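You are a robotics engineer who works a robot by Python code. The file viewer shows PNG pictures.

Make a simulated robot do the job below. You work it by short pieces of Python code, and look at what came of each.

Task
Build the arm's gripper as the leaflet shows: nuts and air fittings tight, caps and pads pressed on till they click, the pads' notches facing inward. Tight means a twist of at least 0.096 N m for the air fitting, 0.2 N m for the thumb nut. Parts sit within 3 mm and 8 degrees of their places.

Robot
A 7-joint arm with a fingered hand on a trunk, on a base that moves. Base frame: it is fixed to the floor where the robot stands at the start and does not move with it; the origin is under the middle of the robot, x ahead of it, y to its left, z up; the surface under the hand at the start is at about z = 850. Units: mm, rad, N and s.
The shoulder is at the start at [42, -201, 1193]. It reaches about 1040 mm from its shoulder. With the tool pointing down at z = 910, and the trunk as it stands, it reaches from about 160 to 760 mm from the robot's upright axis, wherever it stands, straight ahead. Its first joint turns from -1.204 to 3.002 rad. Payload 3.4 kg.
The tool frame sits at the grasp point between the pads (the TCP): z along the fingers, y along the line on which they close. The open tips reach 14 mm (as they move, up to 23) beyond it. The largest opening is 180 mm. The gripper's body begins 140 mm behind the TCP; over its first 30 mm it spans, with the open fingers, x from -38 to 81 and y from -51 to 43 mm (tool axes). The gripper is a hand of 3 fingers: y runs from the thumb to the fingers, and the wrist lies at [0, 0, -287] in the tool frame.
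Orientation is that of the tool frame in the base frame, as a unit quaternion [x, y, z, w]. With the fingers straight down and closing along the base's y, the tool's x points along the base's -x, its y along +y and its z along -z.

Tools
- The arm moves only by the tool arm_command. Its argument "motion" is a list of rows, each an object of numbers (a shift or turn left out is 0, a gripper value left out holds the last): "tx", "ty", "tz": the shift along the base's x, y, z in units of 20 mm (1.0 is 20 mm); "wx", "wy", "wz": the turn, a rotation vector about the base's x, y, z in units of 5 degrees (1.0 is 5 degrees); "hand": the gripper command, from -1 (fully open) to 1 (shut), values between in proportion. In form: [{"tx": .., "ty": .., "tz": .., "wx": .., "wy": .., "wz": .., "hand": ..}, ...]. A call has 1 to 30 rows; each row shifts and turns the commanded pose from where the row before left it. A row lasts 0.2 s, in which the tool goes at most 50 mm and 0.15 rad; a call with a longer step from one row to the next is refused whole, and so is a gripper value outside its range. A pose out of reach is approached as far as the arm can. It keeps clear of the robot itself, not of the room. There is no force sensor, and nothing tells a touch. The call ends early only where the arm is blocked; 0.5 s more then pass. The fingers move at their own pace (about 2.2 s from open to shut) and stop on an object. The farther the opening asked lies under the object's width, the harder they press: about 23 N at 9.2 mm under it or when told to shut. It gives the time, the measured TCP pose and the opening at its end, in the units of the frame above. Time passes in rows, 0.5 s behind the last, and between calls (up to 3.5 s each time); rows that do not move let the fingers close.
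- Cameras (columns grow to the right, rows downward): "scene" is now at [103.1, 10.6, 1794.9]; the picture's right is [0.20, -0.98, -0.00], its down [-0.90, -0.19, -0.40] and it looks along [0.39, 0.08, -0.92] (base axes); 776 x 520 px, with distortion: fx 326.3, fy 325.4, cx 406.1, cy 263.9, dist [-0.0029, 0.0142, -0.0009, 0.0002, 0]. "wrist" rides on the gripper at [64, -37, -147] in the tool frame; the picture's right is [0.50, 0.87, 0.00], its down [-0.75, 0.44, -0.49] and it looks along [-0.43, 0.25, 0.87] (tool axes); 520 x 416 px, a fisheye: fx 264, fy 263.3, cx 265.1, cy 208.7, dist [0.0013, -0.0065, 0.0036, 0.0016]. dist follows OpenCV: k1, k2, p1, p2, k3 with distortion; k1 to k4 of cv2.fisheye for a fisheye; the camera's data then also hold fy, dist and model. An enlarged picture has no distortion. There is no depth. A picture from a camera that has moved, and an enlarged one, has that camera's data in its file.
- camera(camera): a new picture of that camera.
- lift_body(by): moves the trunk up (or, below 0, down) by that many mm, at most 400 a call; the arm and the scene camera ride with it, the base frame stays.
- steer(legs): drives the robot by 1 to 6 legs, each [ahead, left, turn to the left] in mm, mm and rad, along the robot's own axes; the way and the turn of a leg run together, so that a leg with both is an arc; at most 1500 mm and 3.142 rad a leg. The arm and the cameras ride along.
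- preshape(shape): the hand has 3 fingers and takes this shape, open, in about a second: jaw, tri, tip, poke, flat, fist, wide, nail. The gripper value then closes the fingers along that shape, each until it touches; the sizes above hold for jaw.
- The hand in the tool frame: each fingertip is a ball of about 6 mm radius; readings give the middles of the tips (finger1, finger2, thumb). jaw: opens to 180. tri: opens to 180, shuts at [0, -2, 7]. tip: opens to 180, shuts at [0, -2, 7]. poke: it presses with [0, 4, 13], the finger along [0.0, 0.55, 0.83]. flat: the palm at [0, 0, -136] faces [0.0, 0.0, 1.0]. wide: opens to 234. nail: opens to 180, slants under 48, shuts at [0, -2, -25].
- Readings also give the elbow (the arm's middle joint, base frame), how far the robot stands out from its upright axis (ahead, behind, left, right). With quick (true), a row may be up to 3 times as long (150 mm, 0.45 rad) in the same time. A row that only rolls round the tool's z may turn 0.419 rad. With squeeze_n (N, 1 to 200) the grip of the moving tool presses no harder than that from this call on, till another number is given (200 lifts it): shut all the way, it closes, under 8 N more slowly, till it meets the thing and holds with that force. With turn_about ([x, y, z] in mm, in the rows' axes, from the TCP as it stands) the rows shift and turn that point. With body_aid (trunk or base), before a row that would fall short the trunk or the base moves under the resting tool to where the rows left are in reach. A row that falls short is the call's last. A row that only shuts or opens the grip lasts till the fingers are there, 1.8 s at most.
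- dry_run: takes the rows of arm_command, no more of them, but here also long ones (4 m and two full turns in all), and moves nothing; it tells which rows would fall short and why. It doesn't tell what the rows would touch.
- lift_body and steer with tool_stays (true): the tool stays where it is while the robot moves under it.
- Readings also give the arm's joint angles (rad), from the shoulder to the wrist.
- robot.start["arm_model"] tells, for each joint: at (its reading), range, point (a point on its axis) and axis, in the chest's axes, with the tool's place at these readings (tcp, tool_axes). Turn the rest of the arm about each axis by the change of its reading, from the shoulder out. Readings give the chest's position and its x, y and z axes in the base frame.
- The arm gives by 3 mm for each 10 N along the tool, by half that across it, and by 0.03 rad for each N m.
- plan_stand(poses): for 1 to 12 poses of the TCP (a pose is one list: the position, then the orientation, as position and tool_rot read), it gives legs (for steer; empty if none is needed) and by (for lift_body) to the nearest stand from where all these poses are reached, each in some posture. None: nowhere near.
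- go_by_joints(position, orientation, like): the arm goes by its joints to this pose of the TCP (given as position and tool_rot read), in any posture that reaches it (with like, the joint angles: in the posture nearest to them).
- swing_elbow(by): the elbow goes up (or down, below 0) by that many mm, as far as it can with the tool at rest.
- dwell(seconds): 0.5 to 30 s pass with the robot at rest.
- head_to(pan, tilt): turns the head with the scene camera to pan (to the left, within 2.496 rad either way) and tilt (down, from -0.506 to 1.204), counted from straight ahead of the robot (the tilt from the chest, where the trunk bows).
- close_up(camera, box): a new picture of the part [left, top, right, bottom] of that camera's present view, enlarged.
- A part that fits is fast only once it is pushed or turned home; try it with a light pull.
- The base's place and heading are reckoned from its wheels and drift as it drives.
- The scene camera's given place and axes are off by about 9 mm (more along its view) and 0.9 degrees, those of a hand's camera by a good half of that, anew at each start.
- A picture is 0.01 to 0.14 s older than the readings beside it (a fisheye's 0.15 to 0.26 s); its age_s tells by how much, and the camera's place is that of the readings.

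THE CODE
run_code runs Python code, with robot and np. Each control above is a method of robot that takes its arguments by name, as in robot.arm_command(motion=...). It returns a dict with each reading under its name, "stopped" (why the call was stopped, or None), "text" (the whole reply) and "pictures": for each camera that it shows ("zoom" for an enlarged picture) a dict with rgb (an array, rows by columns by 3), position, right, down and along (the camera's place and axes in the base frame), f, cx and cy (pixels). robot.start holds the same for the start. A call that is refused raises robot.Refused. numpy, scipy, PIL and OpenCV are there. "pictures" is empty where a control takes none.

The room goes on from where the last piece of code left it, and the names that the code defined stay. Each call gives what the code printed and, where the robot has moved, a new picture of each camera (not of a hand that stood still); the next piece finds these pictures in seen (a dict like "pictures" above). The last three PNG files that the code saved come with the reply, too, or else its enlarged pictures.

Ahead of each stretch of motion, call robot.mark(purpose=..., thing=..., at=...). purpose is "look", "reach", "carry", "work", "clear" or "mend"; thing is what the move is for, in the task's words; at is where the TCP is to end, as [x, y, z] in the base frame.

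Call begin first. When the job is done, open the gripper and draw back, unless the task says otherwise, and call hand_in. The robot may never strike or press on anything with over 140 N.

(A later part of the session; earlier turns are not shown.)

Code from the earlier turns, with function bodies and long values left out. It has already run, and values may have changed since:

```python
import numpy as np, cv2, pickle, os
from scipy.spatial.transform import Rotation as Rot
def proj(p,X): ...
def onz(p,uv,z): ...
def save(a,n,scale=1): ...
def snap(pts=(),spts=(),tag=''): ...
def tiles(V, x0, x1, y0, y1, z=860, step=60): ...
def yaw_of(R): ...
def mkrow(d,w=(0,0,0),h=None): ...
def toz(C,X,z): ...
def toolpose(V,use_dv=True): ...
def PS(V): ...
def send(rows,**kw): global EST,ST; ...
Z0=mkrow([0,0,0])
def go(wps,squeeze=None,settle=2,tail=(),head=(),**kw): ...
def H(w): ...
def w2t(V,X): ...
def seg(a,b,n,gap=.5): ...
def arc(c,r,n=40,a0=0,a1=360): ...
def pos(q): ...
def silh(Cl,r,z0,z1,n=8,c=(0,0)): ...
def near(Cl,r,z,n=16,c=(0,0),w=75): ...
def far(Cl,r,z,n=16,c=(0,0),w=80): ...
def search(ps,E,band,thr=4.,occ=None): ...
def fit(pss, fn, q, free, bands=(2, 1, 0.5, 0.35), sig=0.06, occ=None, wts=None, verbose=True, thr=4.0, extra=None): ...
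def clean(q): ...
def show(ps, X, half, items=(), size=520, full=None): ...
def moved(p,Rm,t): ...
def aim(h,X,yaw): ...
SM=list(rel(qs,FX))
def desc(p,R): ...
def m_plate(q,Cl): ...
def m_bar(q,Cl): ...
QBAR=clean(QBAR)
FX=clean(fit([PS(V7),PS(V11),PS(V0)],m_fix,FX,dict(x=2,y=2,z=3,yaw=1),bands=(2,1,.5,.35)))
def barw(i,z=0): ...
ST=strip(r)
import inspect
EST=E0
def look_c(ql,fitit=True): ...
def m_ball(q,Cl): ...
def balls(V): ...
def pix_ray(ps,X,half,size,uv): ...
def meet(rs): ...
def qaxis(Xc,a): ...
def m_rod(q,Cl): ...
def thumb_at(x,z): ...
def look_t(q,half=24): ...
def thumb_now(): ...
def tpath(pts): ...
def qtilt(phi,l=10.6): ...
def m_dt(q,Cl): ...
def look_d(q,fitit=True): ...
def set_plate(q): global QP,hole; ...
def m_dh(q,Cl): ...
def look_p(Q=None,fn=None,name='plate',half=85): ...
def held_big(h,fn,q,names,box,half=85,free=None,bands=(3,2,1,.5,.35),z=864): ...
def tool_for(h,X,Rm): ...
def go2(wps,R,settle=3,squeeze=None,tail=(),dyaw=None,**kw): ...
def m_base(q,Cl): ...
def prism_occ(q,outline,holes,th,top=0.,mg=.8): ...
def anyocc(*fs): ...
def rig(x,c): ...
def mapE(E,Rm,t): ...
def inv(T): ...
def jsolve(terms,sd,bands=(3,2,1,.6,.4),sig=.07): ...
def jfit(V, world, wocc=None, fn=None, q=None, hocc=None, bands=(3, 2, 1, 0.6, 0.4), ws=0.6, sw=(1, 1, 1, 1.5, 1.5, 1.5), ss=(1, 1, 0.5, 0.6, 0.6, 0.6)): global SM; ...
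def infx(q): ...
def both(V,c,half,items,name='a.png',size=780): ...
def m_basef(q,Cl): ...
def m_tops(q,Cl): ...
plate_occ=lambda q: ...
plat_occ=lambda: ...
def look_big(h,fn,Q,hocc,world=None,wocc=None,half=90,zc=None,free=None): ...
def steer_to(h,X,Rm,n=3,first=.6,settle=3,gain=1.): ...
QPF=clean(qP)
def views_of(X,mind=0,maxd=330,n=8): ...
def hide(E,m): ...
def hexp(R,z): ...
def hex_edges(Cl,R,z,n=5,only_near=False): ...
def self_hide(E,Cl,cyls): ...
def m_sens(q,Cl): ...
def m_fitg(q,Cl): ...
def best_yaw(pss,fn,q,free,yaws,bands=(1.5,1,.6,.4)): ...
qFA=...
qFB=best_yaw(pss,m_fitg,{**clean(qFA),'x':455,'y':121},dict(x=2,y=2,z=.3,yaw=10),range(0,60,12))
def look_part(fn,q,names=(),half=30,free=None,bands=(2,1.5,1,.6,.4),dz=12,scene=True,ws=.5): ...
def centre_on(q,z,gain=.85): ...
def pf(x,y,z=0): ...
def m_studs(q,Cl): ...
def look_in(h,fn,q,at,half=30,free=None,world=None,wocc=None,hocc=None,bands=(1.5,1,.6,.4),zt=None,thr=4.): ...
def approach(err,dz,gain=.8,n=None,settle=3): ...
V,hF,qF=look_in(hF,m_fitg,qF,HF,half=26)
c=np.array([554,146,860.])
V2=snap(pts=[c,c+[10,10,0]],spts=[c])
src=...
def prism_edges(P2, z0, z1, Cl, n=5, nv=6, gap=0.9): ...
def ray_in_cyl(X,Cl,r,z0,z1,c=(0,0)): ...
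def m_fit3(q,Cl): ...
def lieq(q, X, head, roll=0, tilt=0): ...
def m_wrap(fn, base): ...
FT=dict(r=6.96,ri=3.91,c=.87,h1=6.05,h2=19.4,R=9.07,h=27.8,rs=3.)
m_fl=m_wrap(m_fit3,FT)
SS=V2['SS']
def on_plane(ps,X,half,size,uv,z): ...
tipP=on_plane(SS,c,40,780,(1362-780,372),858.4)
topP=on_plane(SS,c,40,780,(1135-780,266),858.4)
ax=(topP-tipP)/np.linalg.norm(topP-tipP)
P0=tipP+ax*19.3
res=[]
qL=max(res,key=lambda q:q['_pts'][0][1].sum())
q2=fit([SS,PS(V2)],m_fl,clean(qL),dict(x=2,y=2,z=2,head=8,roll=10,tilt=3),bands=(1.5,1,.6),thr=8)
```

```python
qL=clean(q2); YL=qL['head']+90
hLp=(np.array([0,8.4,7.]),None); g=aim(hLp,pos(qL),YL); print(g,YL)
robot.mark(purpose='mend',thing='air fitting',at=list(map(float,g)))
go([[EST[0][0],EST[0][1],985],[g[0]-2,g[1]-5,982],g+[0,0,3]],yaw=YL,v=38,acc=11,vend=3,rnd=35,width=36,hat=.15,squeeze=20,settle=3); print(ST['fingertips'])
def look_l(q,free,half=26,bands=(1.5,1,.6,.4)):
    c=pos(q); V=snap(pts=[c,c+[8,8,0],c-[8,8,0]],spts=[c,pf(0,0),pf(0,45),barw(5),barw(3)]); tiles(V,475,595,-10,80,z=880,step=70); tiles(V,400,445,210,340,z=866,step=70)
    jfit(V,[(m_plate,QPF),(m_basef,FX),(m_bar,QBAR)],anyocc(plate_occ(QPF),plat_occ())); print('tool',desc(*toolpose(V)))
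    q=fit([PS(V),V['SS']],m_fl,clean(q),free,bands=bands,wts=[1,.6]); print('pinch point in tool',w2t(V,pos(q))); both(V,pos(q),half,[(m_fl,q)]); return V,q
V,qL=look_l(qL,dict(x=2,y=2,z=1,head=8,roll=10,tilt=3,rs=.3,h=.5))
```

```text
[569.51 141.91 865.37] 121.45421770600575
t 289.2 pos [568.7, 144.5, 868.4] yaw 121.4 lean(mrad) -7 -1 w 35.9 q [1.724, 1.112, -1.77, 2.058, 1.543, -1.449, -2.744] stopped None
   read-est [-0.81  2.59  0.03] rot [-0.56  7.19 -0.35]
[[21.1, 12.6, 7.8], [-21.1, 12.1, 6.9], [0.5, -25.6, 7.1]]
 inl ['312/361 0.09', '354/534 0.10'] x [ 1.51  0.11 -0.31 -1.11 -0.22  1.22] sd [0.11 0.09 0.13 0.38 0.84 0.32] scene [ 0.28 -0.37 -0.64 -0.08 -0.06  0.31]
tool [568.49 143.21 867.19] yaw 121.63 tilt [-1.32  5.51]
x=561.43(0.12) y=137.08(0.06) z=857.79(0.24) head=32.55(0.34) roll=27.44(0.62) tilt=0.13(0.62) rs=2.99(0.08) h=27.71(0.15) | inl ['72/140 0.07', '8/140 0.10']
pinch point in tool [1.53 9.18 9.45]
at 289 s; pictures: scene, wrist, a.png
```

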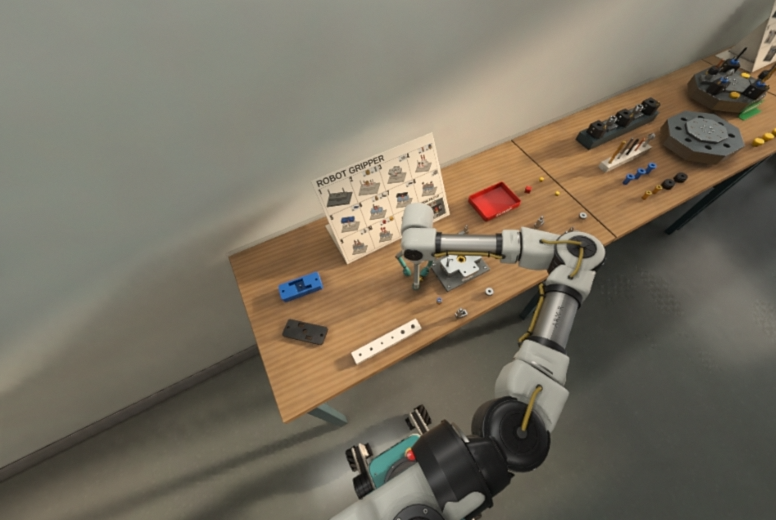

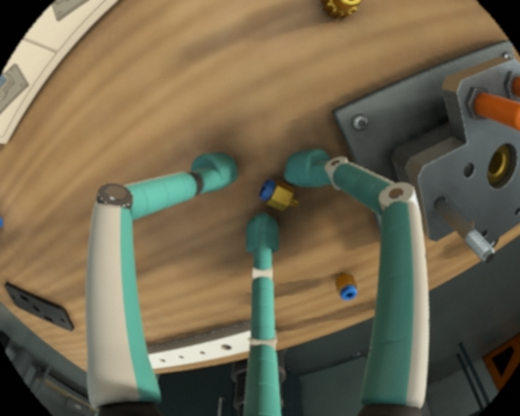

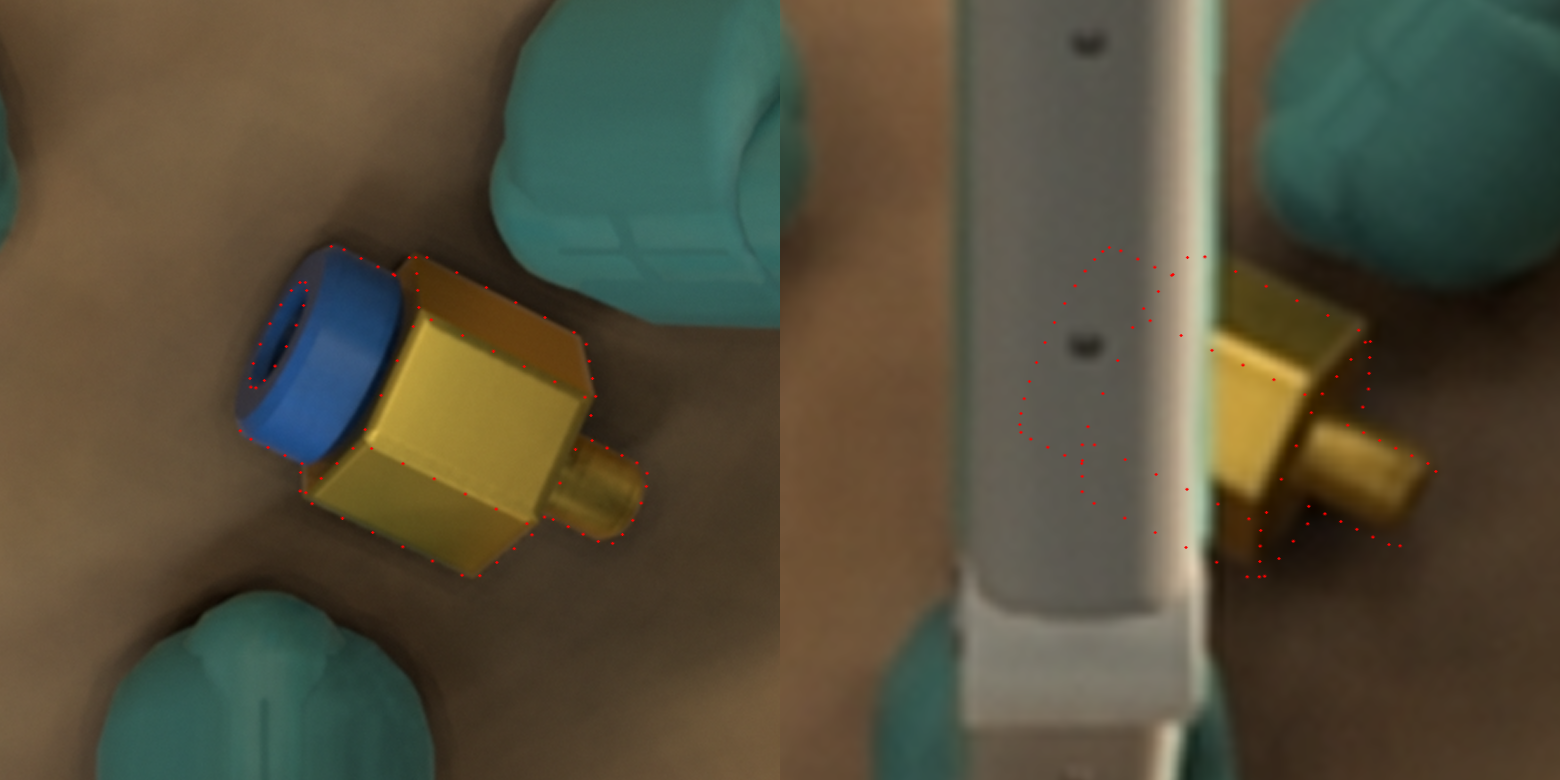

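```python
Cw=PS(V)[0]['position']
for z0 in (858.4,859.0,859.6):
    X=toz(Cw,pos(qL),z0); q_=fit([PS(V),V['SS']],m_fl,{**clean(qL),'x':X[0],'y':X[1],'z':z0,'roll':29},dict(x=2,y=2,z=1,head=8,roll=10,tilt=3),bands=(1,.6,.4),wts=[1,.8])
qL=q_; print(w2t(V,pos(qL))); both(V,pos(qL),20,[(m_fl,qL)])
```

```text
x=561.45(0.12) y=137.06(0.06) z=857.83(0.24) head=32.47(0.31) roll=27.49(0.65) tilt=0.19(0.54) | inl ['75/140 0.07', '7/140 0.13']
x=561.82(0.08) y=136.85(0.05) z=858.72(0.15) head=32.63(0.31) roll=27.77(0.73) tilt=-0.07(0.56) | inl ['69/140 0.08', '12/140 0.11']
x=561.83(0.08) y=136.85(0.05) z=858.74(0.15) head=32.62(0.31) roll=27.78(0.73) tilt=-0.02(0.56) | inl ['69/140 0.08', '12/140 0.11']
[1.94 8.96 8.5 ]
at 289 s; pictures: a.png
```

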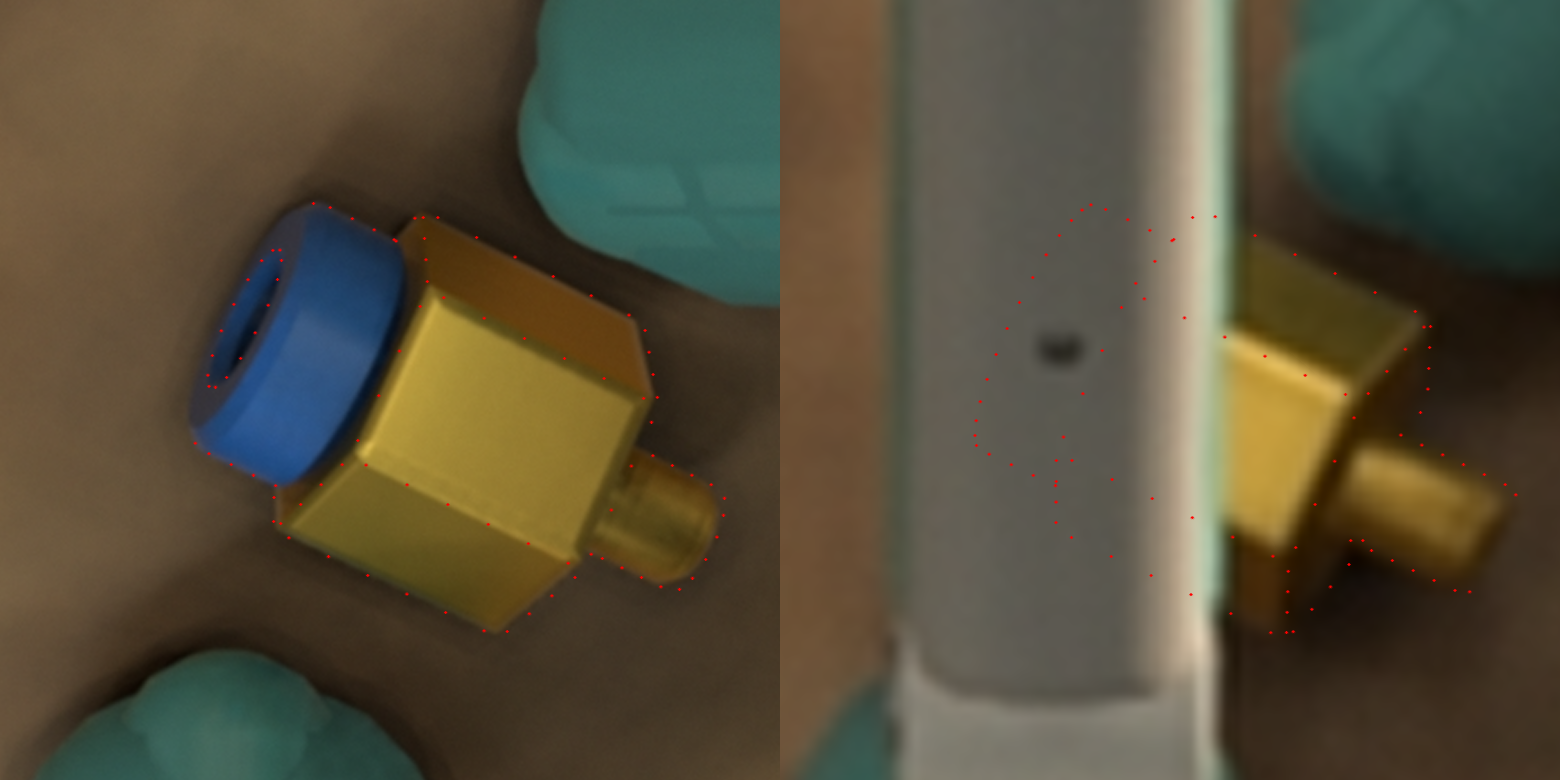

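```python
X=toz(Cw,pos(qL),859.2); qL.update(x=X[0],y=X[1],z=X[2]); YL=qL['head']+90
g=aim(hLp,pos(qL),YL); g[2]=866.0; print(g-EST[0])
robot.mark(purpose='mend',thing='air fitting',at=list(map(float,g)))
d=(g-EST[0])*[.9,.9,1]; send([mkrow(d/2,(0,0,np.radians(YL-yaw_of(EST[1]))/2))]*2+[Z0,Z0,H(15)]+[Z0]*4,squeeze_n=5); print(ST['fingertips'])
V,qL=look_l(qL,dict(x=3,y=3,z=.5,head=8,roll=10,tilt=3),bands=(2,1.5,1,.6,.4))
```

```text
[ 0.63 -1.93 -1.19]
t 292.0 pos [567.6, 142.6, 867.7] yaw 122.6 lean(mrad) -6 1 w 15.9 q [1.723, 1.115, -1.768, 2.054, 1.545, -1.449, -2.77] stopped None
   read-est [-1.46  1.12  1.7 ] rot [ 2.54  0.74 -0.04]
[[13.9, 7.6, 8.1], [-13.0, 8.8, 8.2], [0.0, -14.2, 6.9]]
 inl ['251/345 0.08', '377/545 0.09'] x [-0.84  0.33 -1.41 -0.79 -0.95  0.2 ] sd [0.12 0.13 0.14 0.44 0.82 0.64] scene [ 0.19 -0.14 -0.29  0.03 -0.05  0.09]
tool [568.99 141.72 867.17] yaw 122.58 tilt [1.1  6.86]
x=563.48(0.13) y=137.82(0.08) z=859.20(0.28) head=32.33(0.35) roll=27.37(0.68) tilt=0.21(0.61) | inl ['54/140 0.07', '15/140 0.12']
pinch point in tool [0.36 6.69 8.  ]
at 292 s; pictures: scene, wrist, a.png
```

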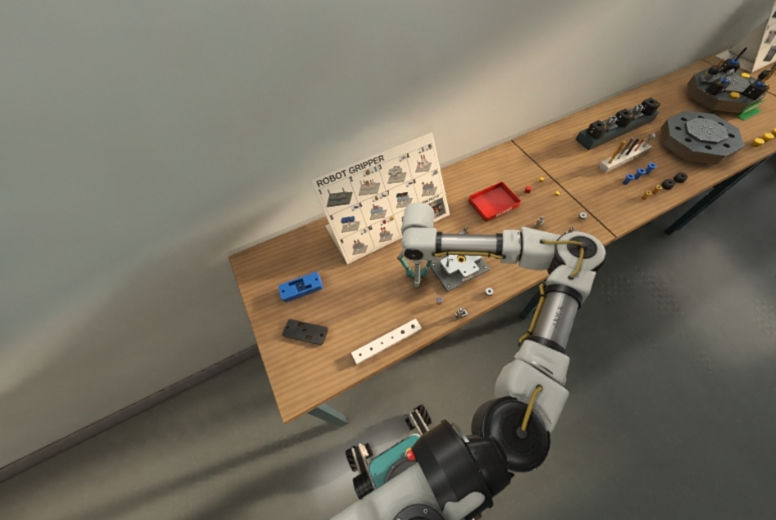

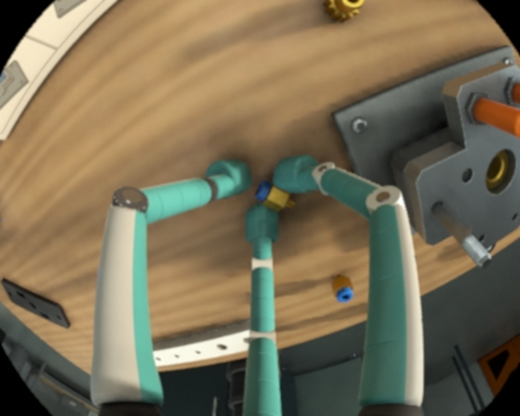

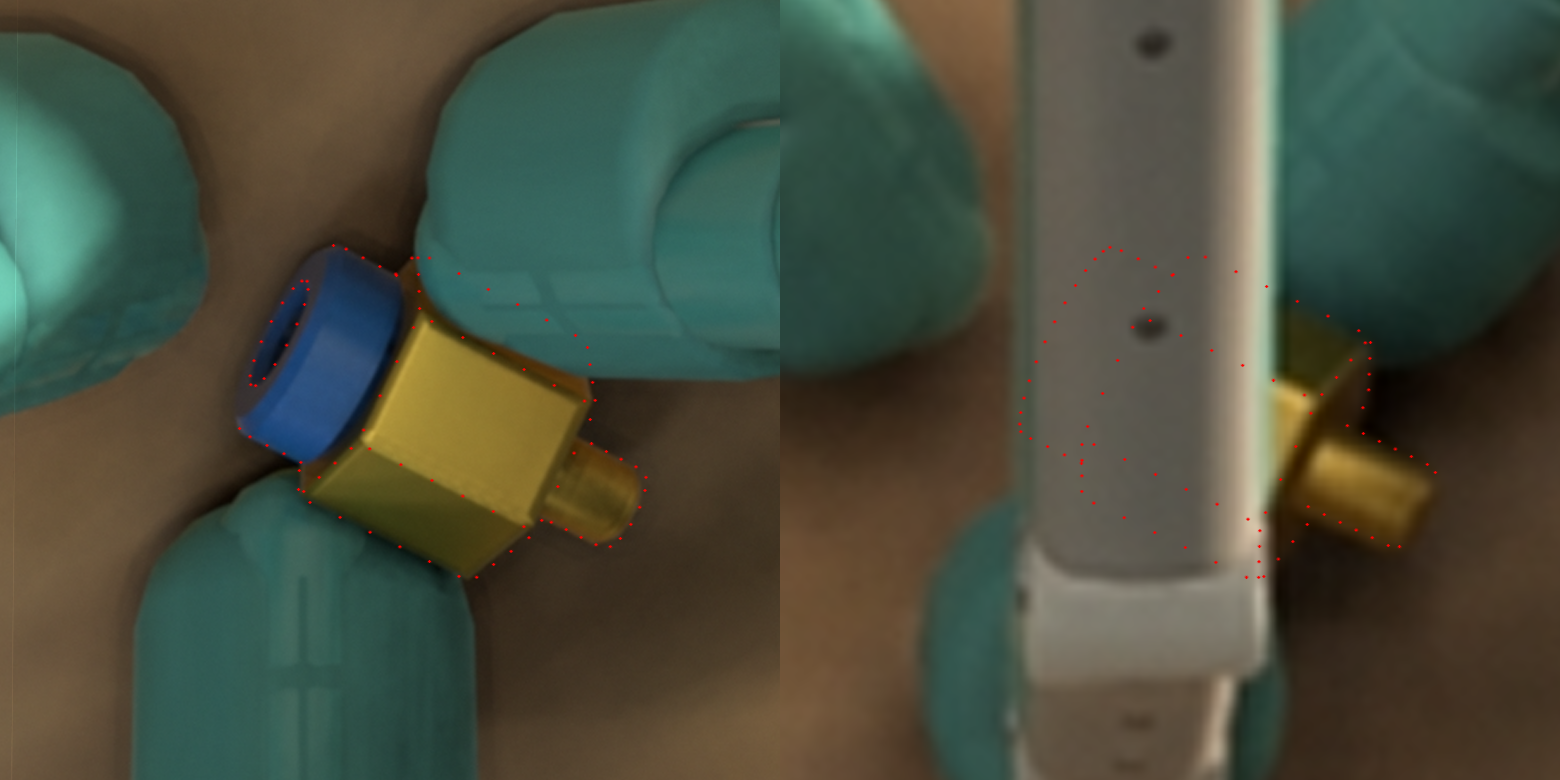

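```python
sd_=-np.array([np.cos(np.radians(qL['head'])),np.sin(np.radians(qL['head'])),0]); E0_=EST[0].copy()
def arc_rows(pts,start):
    rows=[]; b=EST[0].copy()
    for x,z in pts: n=start+sd_*x+[0,0,z]; rows.append(mkrow(n-b)); b=n
    return rows
robot.mark(purpose='mend',thing='air fitting',at=list(map(float,E0_+sd_*22+[0,0,9.3])))
send(arc_rows([(1.2,1.3),(3.1,2.7),(6,4.2),(9,6.2),(11.5,7.4),(13,8.0)],E0_)+[Z0]*3); print(ST['fingertips'])
P_=EST[0]+EST[1].apply([.3,8.2,8.]); q0={**clean(qL),'x':P_[0],'y':P_[1],'z':P_[2],'a':10.,'tilt':60}
V,_=look_l(q0,dict(x=.01))
```

```text
t 294.4 pos [557.1, 136.8, 874.5] yaw 122.6 lean(mrad) -5 3 w 15.6 q [1.733, 1.148, -1.759, 2.089, 1.552, -1.466, -2.77] stopped None
   read-est [-0.9   2.04 -0.67] rot [ 1.78 -1.59  0.52]
[[11.4, 7.6, 7.7], [-11.2, 7.2, 7.5], [0.0, -14.2, 6.9]]
 inl ['353/422 0.09', '377/517 0.09'] x [ 0.34  0.28 -1.11 -0.96 -0.29  0.6 ] sd [0.11 0.08 0.11 0.32 0.76 0.27] scene [-0.06  0.04 -0.17  0.09 -0.02 -0.02]
tool [557.83 135.51 874.99] yaw 122.70 tilt [0.26 5.91]
x=551.20(0.01) | inl ['12/140 0.13', '1/140 0.13']
pinch point in tool [0.99 8.46 7.81]
at 294 s; pictures: scene, wrist, a.png
```

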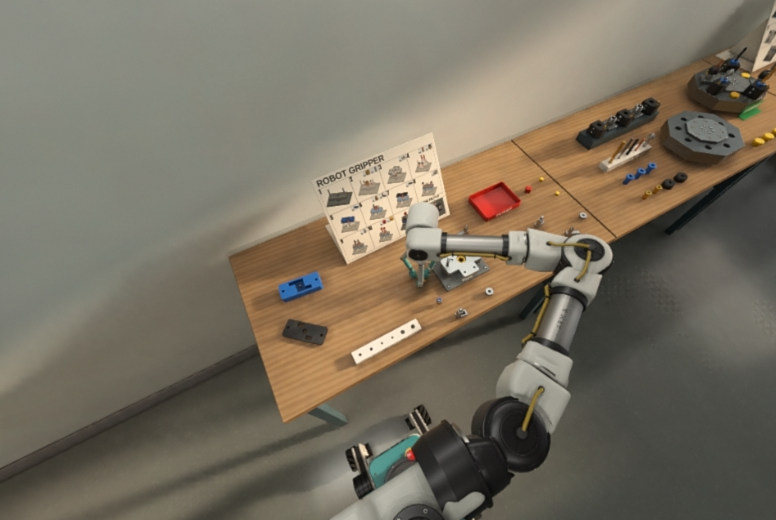

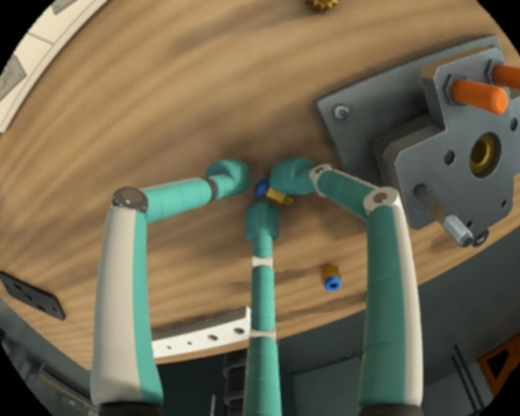

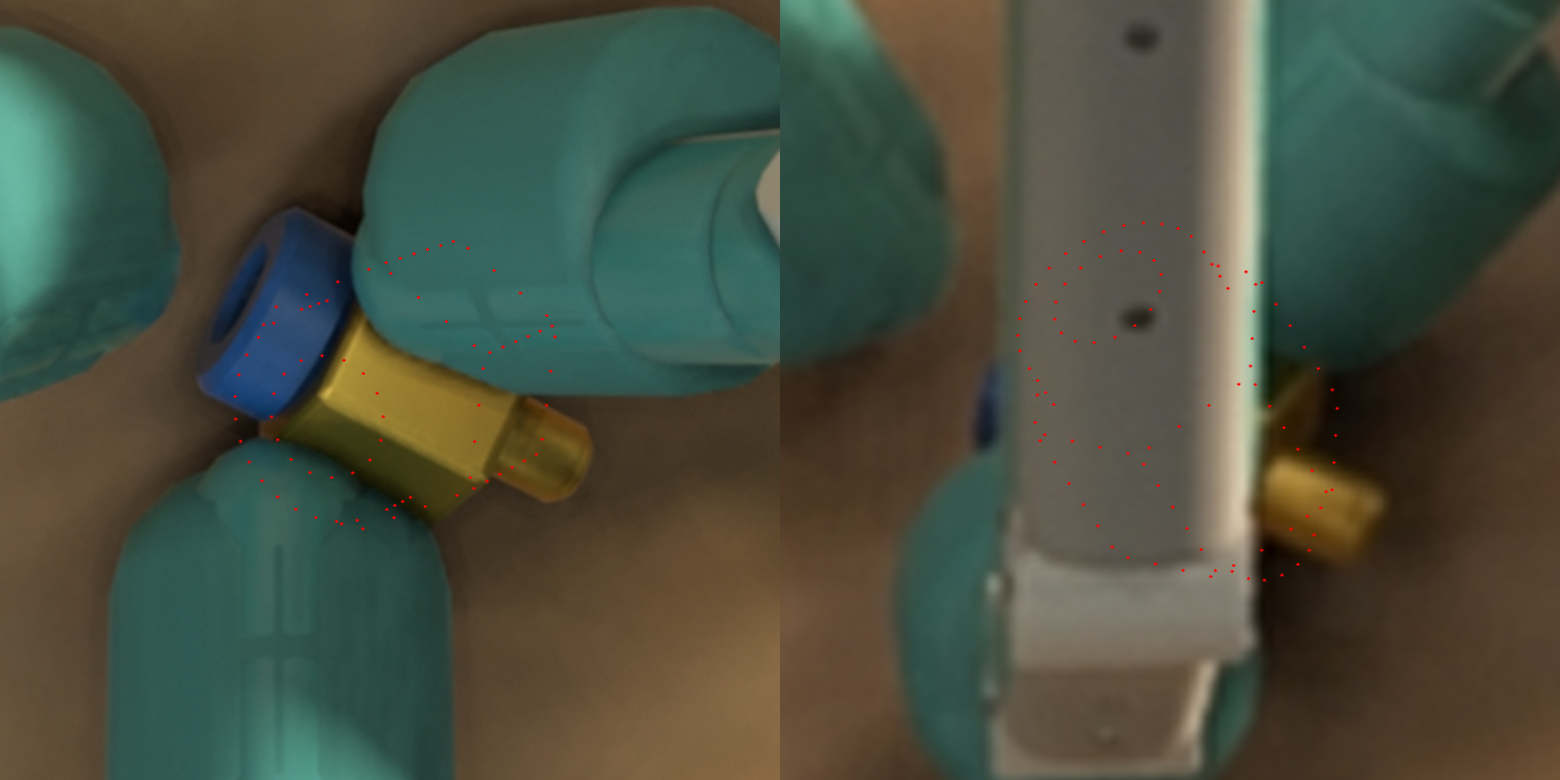

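```python
res=[]
for z0 in (859.2,862,865):
  for r0 in (10,30,50):
    Xg=toz(PS(V)[0]['position'],on_plane(PS(V),pos(q0),26,780,(375,372),z0),z0)
    q_=fit([PS(V),V['SS']],m_fl,{**clean(qL),'x':Xg[0],'y':Xg[1],'z':z0,'roll':r0,'a':10.,'tilt':0},dict(x=3,y=3,z=1.5,head=8,roll=10,tilt=5),bands=(2,1.5,1,.6,.4),wts=[1,.8]); res.append(q_)
q_=max(res,key=lambda q:sum(p[1].sum() for p in q['_pts'])); print(clean(q_),w2t(V,pos(q_))); both(V,pos(q_),24,[(m_fl,q_)]+balls(V))
```

```text
x=550.07(0.10) y=132.42(0.06) z=858.73(0.20) head=31.93(0.40) roll=3.69(0.94) tilt=1.27(0.75) | inl ['42/140 0.09', '6/140 0.08']
x=549.29(0.11) y=132.21(0.07) z=857.31(0.20) head=31.21(0.37) roll=26.24(0.95) tilt=-0.55(0.71) | inl ['30/140 0.09', '13/140 0.10']
Traceback (most recent call last):
  File "code157", line 6, in <module>
    q_=fit([PS(V),V['SS']],m_fl,{**clean(qL),'x':Xg[0],'y':Xg[1],'z':z0,'roll':r0,'a':10.,'tilt':0},dict(x=3,y=3,z=1.5,head=8,roll=10,tilt=5),bands=(2,1.5,1,.6,.4),wts=[1,.8]); res.append(q_)
ValueError: arange: cannot compute length
at 294 s; pictures: none, as the robot has not moved
```

```python
s_=inspect.getsource(search) if False else open('lib11.py').read()
a=s_.index('def search('); b=s_.index('def cylocc(')
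src=s_[a:b].replace("mg=np.array(mg); bi","mg=np.array(mg); mg[:,~(L<5000)]=-1; mg[np.array([a@p['along'] for p in ps])<.2]=-1; mg=np.nan_to_num(mg,nan=-1); bi")
open('lib18.py','w').write(src); exec(src)
res=[]
for z0 in (859.2,):
  for r0 in (0,10,20,30,40,50):
    Xg=on_plane(PS(V),pos(q0),26,780,(375,372),z0)
    q_=fit([PS(V),V['SS']],m_fl,{**clean(qL),'x':Xg[0],'y':Xg[1],'z':z0,'roll':r0,'a':10.,'tilt':0},dict(x=3,y=3,z=1.5,head=8,roll=10,tilt=5),bands=(2,1.5,1,.6,.4),wts=[1,.8]); res.append(q_)
q_=max(res,key=lambda q:sum(p[1].sum() for p in q['_pts'])); print(clean(q_),w2t(V,pos(q_))); both(V,pos(q_),24,[(m_fl,q_)]+balls(V))
```

```text
x=550.13(0.09) y=132.24(0.07) z=858.36(0.17) head=30.89(0.42) roll=3.83(0.96) tilt=0.84(0.66) | inl ['39/140 0.08', '9/140 0.08']
x=550.07(0.10) y=132.42(0.06) z=858.73(0.20) head=31.93(0.40) roll=3.69(0.94) tilt=1.27(0.75) | inl ['42/140 0.09', '6/140 0.08']
x=550.17(0.13) y=132.35(0.08) z=858.88(0.26) head=32.06(0.40) roll=27.90(0.75) tilt=0.50(0.64) | inl ['45/140 0.07', '9/140 0.12']
x=549.29(0.11) y=132.21(0.07) z=857.31(0.20) head=31.21(0.37) roll=26.24(0.95) tilt=-0.55(0.71) | inl ['30/140 0.09', '13/140 0.10']
x=550.17(0.12) y=132.20(0.08) z=858.56(0.23) head=30.21(0.42) roll=36.18(1.74) tilt=2.46(0.60) | inl ['36/140 0.09', '5/140 0.08']
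x=549.55(0.12) y=132.22(0.06) z=858.51(0.21) head=32.29(0.43) roll=53.27(1.23) tilt=0.53(0.73) | inl ['30/140 0.08', '6/140 0.09']
{'x': np.float64(550.1678061010978), 'y': np.float64(132.35114351250198), 'z': np.float64(858.8796070347734), 'yaw': 0, 'head': np.float64(32.05834048742974), 'roll': np.float64(27.89869455916567), 'tilt': np.float64(0.49746099014284917), 'a': 10.0, 'h': np.float64(27.711799691929407), 'rs': np.float64(2.9919243208558113)} [-1.43  8.08 16.15]
at 294 s; pictures: a.png
```

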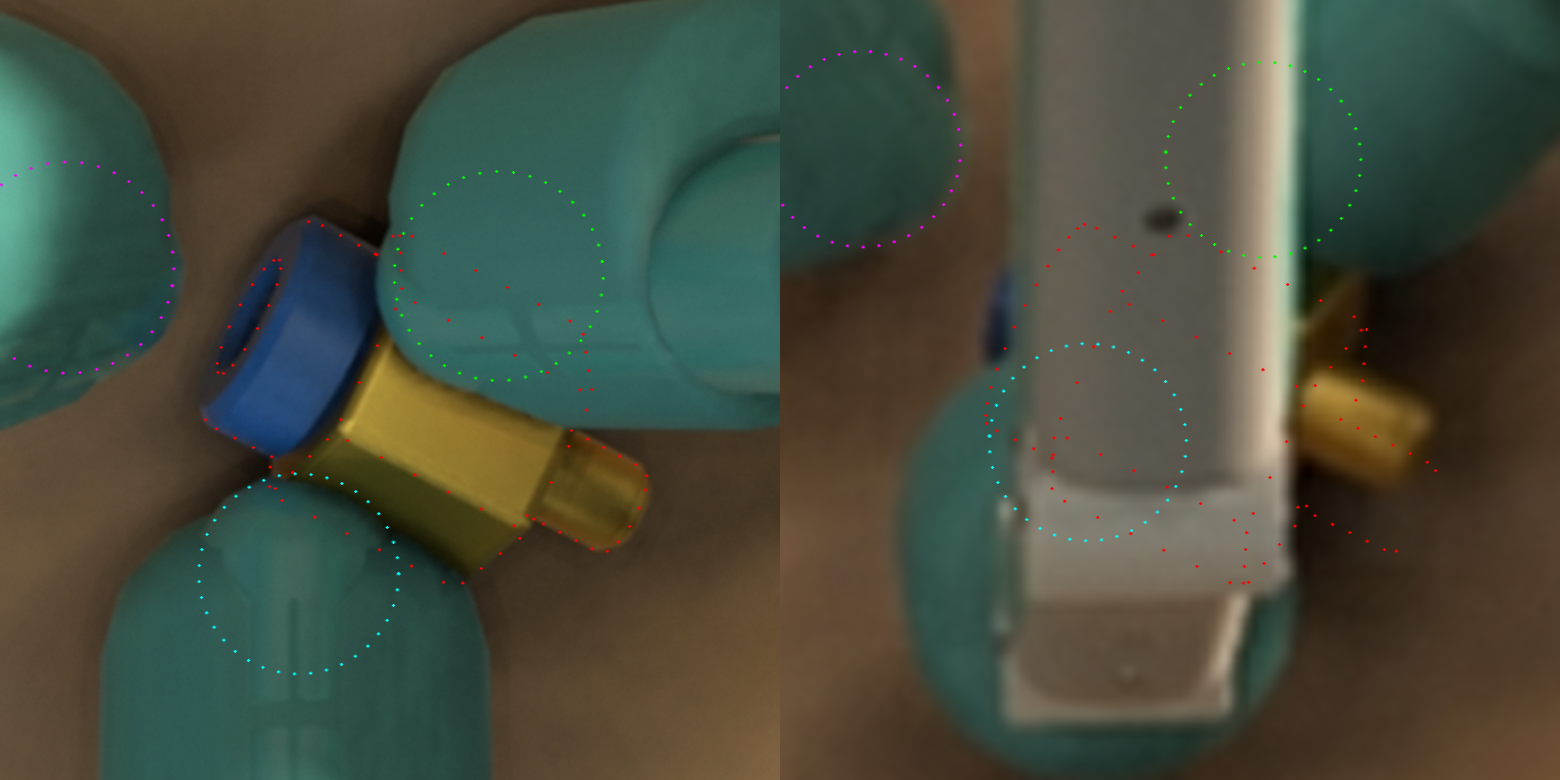

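```python
res=[]
for z0 in (862,863,864,865):
    Xg=toz(PS(V)[0]['position'],pos(q_),z0)
    r_=fit([PS(V),V['SS']],m_fl,{**clean(q_),'x':Xg[0],'y':Xg[1],'z':z0},dict(x=3,y=3,z=1.,head=8,roll=10,tilt=5),bands=(1,.6,.4),wts=[1,.8]); res.append(r_)
r_=max(res,key=lambda q:sum(p[1].sum() for p in q['_pts'])); print(clean(r_),w2t(V,pos(r_))); both(V,pos(r_),24,[(m_fl,r_)]+balls(V))
```

```text
x=551.57(0.11) y=131.50(0.08) z=862.22(0.22) head=32.16(0.42) roll=27.93(0.72) tilt=0.24(0.72) | inl ['49/140 0.08', '10/140 0.11']
x=551.74(0.09) y=131.40(0.06) z=862.65(0.16) head=32.50(0.37) roll=28.00(0.68) tilt=-0.53(0.67) | inl ['46/140 0.08', '11/140 0.09']
x=552.62(0.12) y=131.19(0.06) z=864.10(0.21) head=30.94(0.34) roll=27.95(0.64) tilt=2.92(0.61) | inl ['41/140 0.06', '16/140 0.10']
x=552.54(0.09) y=130.91(0.07) z=864.56(0.19) head=32.70(0.33) roll=28.03(0.64) tilt=-1.35(0.62) | inl ['45/140 0.07', '8/140 0.11']
{'x': np.float64(551.5673908072251), 'y': np.float64(131.49507945878653), 'z': np.float64(862.2186255604272), 'yaw': 0, 'head': np.float64(32.15887553923256), 'roll': np.float64(27.927879092976493), 'tilt': np.float64(0.24126899246053596), 'a': 10.0, 'h': np.float64(27.711799691929407), 'rs': np.float64(2.9919243208558113)} [ 0.04  7.38 12.8 ]
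at 294 s; pictures: a.png
```

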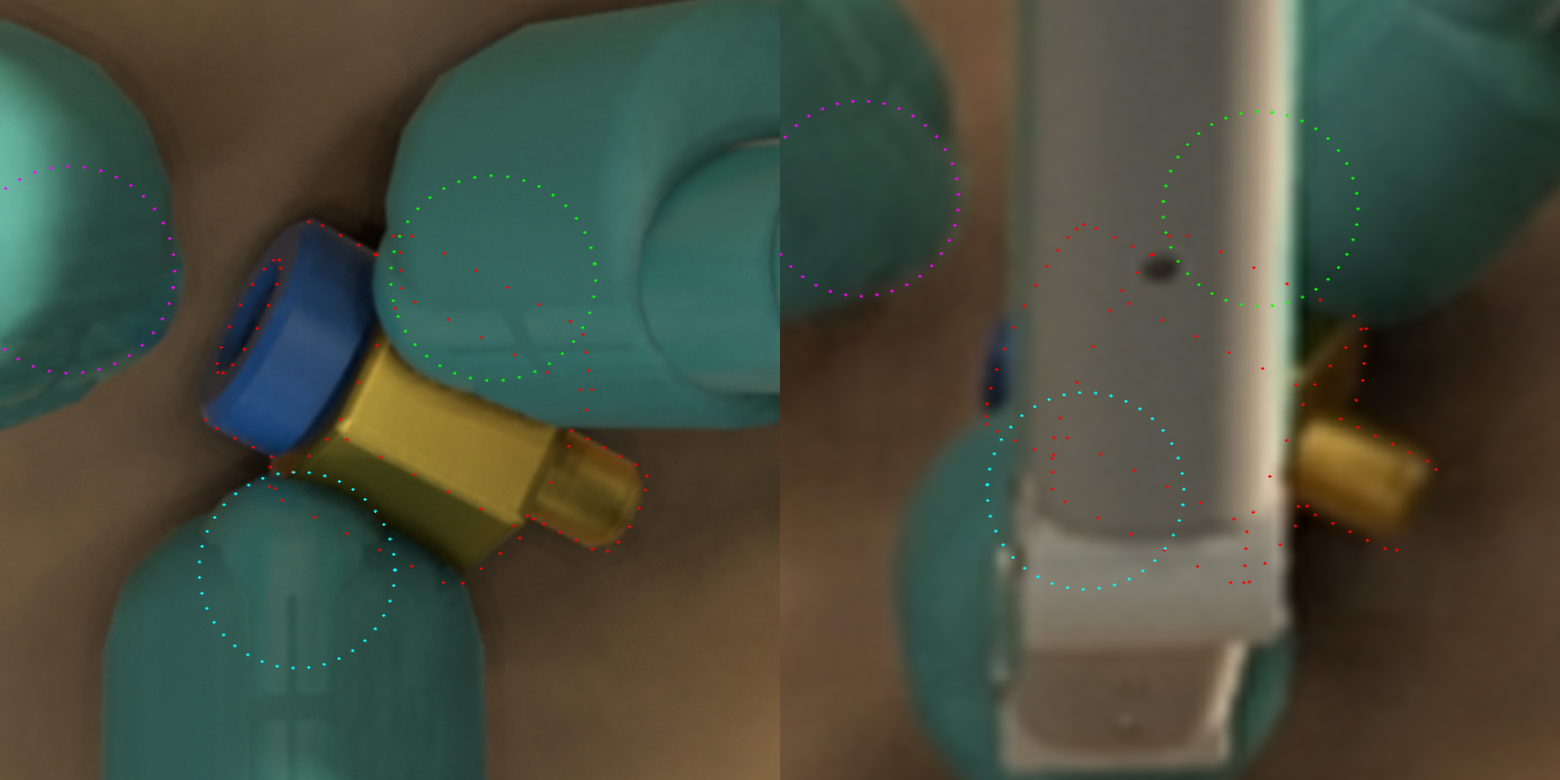

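```python
qL={**clean(r_),'z':858.6,'tilt':0}; hd=-sd_
qL['x'],qL['y']=(pos(qL)+hd*3.0)[:2]; qL['a']=7.0
g=aim((np.array([0,8.7,7.]),None),pos(qL),qL['head']+90); g[2]=865.6; print(g-EST[0])
robot.mark(purpose='mend',thing='air fitting',at=list(map(float,g)))
d=g-EST[0]
send([mkrow([0,0,-2]),mkrow([0,0,-1.8]),Z0,H(34),mkrow([d[0]/2,d[1]/2,(d[2]+3.8)/2]),mkrow([d[0]/2,d[1]/2,(d[2]+3.8)/2])]+[Z0]*3,squeeze_n=3); print(ST['fingertips'])
V,qL=look_l(qL,dict(x=3,y=3,z=.3,head=8,roll=10,tilt=1),bands=(2.5,2,1.5,1,.6,.4))
```

```text
[ 3.64  2.22 -9.39]
t 296.7 pos [562.0, 138.3, 864.5] yaw 122.6 lean(mrad) -6 1 w 34.6 q [1.714, 1.134, -1.765, 2.072, 1.536, -1.449, -2.772] stopped None
   read-est [ 0.53  0.57 -1.1 ] rot [ 0.85  0.32 -1.49]
[[20.4, 12.3, 7.0], [-21.0, 11.8, 6.6], [-0.9, -22.2, 7.6]]
 inl ['309/390 0.09', '364/507 0.10'] x [-0.17 -0.04 -0.78 -0.96 -0.18  1.4 ] sd [0.1  0.1  0.12 0.38 0.76 0.37] scene [-0.02 -0.03 -0.05  0.1  -0.03 -0.03]
tool [562.12 136.9  864.5 ] yaw 122.68 tilt [0.19 7.34]
x=554.01(0.09) y=132.07(0.06) z=858.53(0.16) head=32.37(0.31) roll=27.91(0.69) tilt=0.20(0.51) | inl ['72/140 0.08', '12/140 0.07']
pinch point in tool [-0.29  9.4   6.03]
at 297 s; pictures: scene, wrist, a.png
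```

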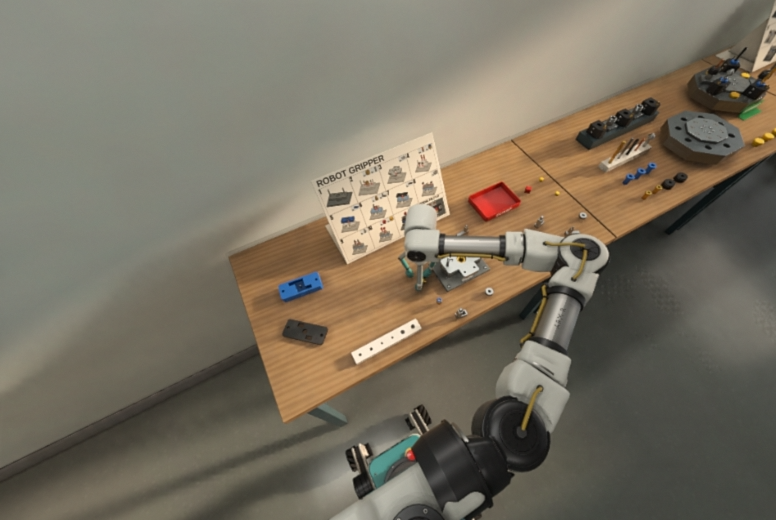

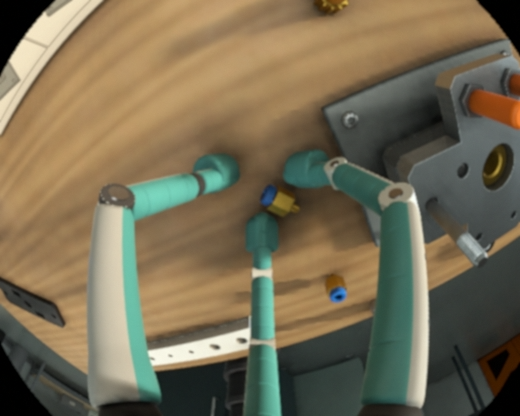

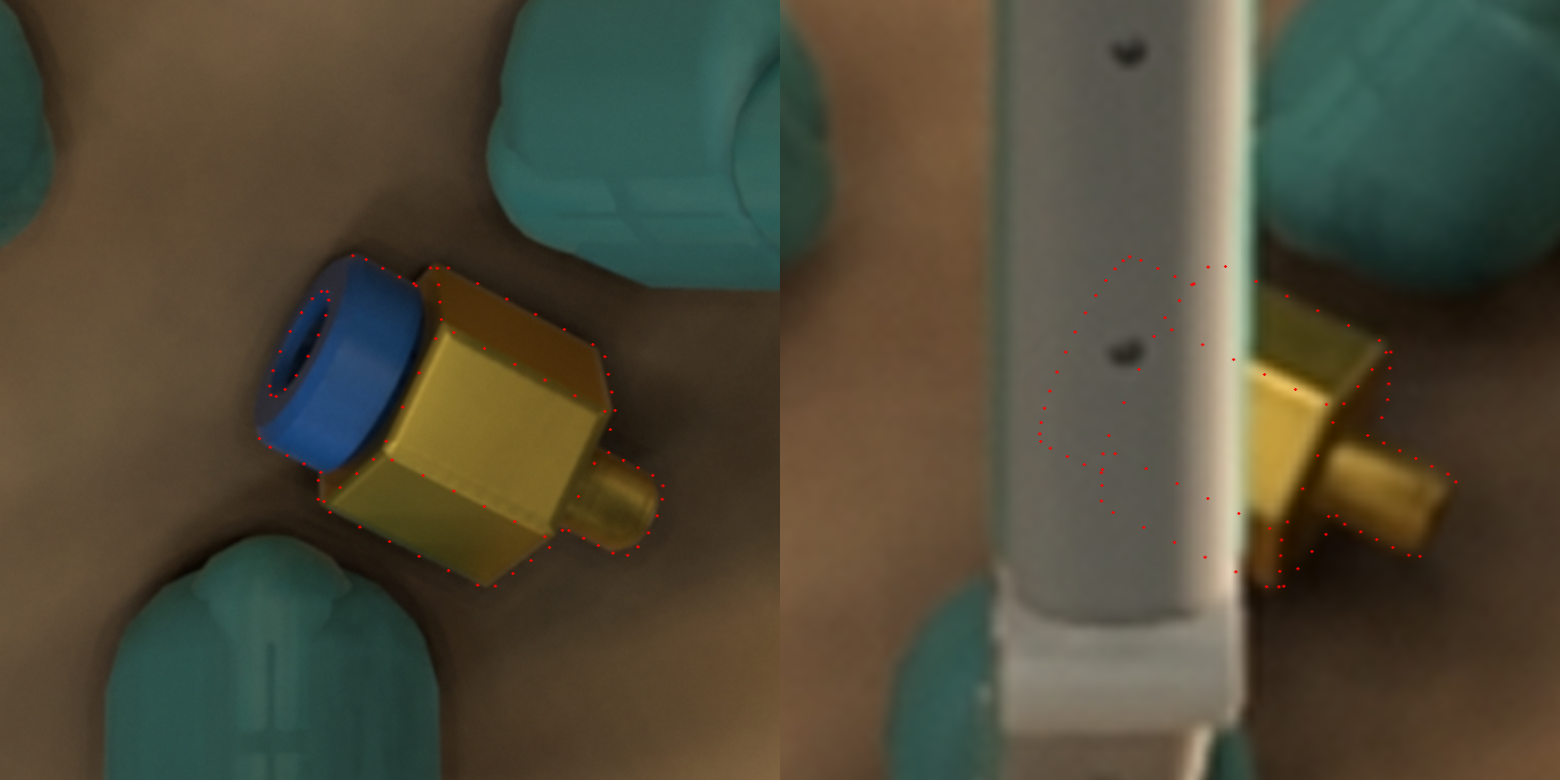

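```python
import inspect, glob
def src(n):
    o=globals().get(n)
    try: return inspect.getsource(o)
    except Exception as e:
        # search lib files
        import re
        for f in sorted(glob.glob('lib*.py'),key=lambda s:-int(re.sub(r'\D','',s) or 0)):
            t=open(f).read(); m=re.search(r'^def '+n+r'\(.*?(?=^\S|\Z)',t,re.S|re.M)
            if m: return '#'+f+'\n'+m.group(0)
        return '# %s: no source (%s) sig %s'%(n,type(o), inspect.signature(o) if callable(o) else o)
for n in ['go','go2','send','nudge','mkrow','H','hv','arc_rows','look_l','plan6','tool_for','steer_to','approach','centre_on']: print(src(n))
print(sd_, qL, FT, qFB, Z0)
```

```text
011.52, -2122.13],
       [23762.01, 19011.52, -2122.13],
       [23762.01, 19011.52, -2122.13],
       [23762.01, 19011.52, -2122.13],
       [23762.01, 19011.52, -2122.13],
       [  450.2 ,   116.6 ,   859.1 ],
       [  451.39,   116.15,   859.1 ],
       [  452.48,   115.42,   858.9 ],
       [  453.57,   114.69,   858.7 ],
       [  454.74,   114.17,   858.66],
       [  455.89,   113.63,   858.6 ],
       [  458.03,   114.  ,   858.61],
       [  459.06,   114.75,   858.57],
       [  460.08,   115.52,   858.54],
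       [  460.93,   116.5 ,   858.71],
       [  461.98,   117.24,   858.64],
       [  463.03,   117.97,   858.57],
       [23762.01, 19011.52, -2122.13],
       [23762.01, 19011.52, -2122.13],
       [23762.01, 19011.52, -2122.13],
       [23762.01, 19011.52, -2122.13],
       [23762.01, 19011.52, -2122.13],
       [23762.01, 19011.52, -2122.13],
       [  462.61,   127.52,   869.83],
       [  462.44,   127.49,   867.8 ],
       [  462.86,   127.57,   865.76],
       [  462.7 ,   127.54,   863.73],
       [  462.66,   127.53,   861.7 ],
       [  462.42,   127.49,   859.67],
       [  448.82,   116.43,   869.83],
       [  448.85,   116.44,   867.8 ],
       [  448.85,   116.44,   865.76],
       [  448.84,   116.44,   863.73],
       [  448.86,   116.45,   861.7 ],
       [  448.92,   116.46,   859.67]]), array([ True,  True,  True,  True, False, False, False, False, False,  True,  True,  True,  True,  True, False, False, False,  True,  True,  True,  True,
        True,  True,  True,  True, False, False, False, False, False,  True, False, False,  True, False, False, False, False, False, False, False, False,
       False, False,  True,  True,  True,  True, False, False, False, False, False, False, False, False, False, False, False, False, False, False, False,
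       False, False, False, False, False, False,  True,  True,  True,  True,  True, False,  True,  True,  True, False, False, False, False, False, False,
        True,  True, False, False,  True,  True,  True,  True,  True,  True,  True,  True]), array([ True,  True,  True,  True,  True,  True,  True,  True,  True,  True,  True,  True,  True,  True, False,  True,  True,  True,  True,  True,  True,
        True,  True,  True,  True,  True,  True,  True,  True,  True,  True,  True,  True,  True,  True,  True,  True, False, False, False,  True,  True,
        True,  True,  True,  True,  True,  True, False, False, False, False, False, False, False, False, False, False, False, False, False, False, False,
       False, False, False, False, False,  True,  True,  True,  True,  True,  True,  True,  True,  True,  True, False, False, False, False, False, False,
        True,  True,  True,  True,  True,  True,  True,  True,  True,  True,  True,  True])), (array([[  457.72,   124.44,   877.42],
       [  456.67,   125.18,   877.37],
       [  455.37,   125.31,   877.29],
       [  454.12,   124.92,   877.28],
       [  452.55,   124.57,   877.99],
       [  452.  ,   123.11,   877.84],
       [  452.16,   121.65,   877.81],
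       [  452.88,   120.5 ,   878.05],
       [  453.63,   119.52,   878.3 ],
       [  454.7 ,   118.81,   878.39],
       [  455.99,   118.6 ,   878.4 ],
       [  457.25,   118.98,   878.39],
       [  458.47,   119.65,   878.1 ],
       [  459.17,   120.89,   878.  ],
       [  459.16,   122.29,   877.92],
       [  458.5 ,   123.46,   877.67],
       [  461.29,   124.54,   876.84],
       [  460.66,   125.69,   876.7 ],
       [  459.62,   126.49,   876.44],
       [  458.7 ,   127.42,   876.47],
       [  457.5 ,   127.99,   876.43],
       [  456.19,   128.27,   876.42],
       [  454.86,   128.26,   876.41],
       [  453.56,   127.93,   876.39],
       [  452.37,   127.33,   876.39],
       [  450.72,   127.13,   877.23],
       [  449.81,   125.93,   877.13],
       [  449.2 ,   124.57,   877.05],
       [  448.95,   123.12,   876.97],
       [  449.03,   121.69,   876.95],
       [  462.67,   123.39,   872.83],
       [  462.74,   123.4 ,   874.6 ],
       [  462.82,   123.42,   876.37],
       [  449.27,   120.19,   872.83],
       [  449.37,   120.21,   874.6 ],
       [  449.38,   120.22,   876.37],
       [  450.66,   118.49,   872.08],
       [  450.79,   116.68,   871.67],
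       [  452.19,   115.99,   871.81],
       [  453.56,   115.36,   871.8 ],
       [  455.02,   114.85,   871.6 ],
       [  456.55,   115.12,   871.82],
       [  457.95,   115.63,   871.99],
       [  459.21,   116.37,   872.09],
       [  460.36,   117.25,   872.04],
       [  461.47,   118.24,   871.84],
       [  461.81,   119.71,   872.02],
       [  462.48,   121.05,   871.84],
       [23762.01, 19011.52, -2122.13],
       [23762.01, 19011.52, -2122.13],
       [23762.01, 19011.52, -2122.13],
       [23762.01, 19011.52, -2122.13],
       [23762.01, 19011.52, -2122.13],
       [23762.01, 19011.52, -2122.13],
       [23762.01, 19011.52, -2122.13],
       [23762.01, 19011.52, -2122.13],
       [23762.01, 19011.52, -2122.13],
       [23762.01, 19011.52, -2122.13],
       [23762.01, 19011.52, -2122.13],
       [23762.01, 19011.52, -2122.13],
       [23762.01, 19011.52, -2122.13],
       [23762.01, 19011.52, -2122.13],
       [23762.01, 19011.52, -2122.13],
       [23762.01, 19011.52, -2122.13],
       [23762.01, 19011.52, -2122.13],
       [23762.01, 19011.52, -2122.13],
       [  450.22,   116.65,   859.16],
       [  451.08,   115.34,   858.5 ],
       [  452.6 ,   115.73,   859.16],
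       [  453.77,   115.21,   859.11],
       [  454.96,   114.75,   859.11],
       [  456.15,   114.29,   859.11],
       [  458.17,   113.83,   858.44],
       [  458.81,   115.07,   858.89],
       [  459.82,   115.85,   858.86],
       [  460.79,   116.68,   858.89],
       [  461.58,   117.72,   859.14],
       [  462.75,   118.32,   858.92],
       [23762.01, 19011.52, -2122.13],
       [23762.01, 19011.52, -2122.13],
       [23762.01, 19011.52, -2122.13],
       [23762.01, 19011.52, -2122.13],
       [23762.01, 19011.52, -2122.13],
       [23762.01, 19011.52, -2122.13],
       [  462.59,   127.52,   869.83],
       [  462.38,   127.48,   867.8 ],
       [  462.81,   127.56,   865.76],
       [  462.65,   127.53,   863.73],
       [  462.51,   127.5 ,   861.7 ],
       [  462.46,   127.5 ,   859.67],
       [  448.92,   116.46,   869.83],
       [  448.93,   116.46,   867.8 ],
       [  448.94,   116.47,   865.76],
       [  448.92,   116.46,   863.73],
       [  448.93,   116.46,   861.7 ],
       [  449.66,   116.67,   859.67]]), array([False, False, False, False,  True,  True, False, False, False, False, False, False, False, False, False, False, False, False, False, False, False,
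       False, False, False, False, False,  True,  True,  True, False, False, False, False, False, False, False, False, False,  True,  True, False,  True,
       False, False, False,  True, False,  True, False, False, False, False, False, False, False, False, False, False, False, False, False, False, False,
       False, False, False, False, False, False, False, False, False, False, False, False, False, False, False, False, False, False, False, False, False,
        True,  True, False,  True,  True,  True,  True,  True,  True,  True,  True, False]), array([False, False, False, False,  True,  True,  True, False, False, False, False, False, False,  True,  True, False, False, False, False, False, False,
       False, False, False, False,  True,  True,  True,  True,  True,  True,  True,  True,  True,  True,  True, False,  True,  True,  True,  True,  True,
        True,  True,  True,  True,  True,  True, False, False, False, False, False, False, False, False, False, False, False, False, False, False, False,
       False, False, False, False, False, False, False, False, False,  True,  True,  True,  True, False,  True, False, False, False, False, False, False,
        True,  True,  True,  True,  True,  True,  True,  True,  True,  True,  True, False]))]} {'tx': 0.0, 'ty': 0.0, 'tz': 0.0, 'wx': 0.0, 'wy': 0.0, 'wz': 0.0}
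at 297 s; pictures: none, as the robot has not moved
```

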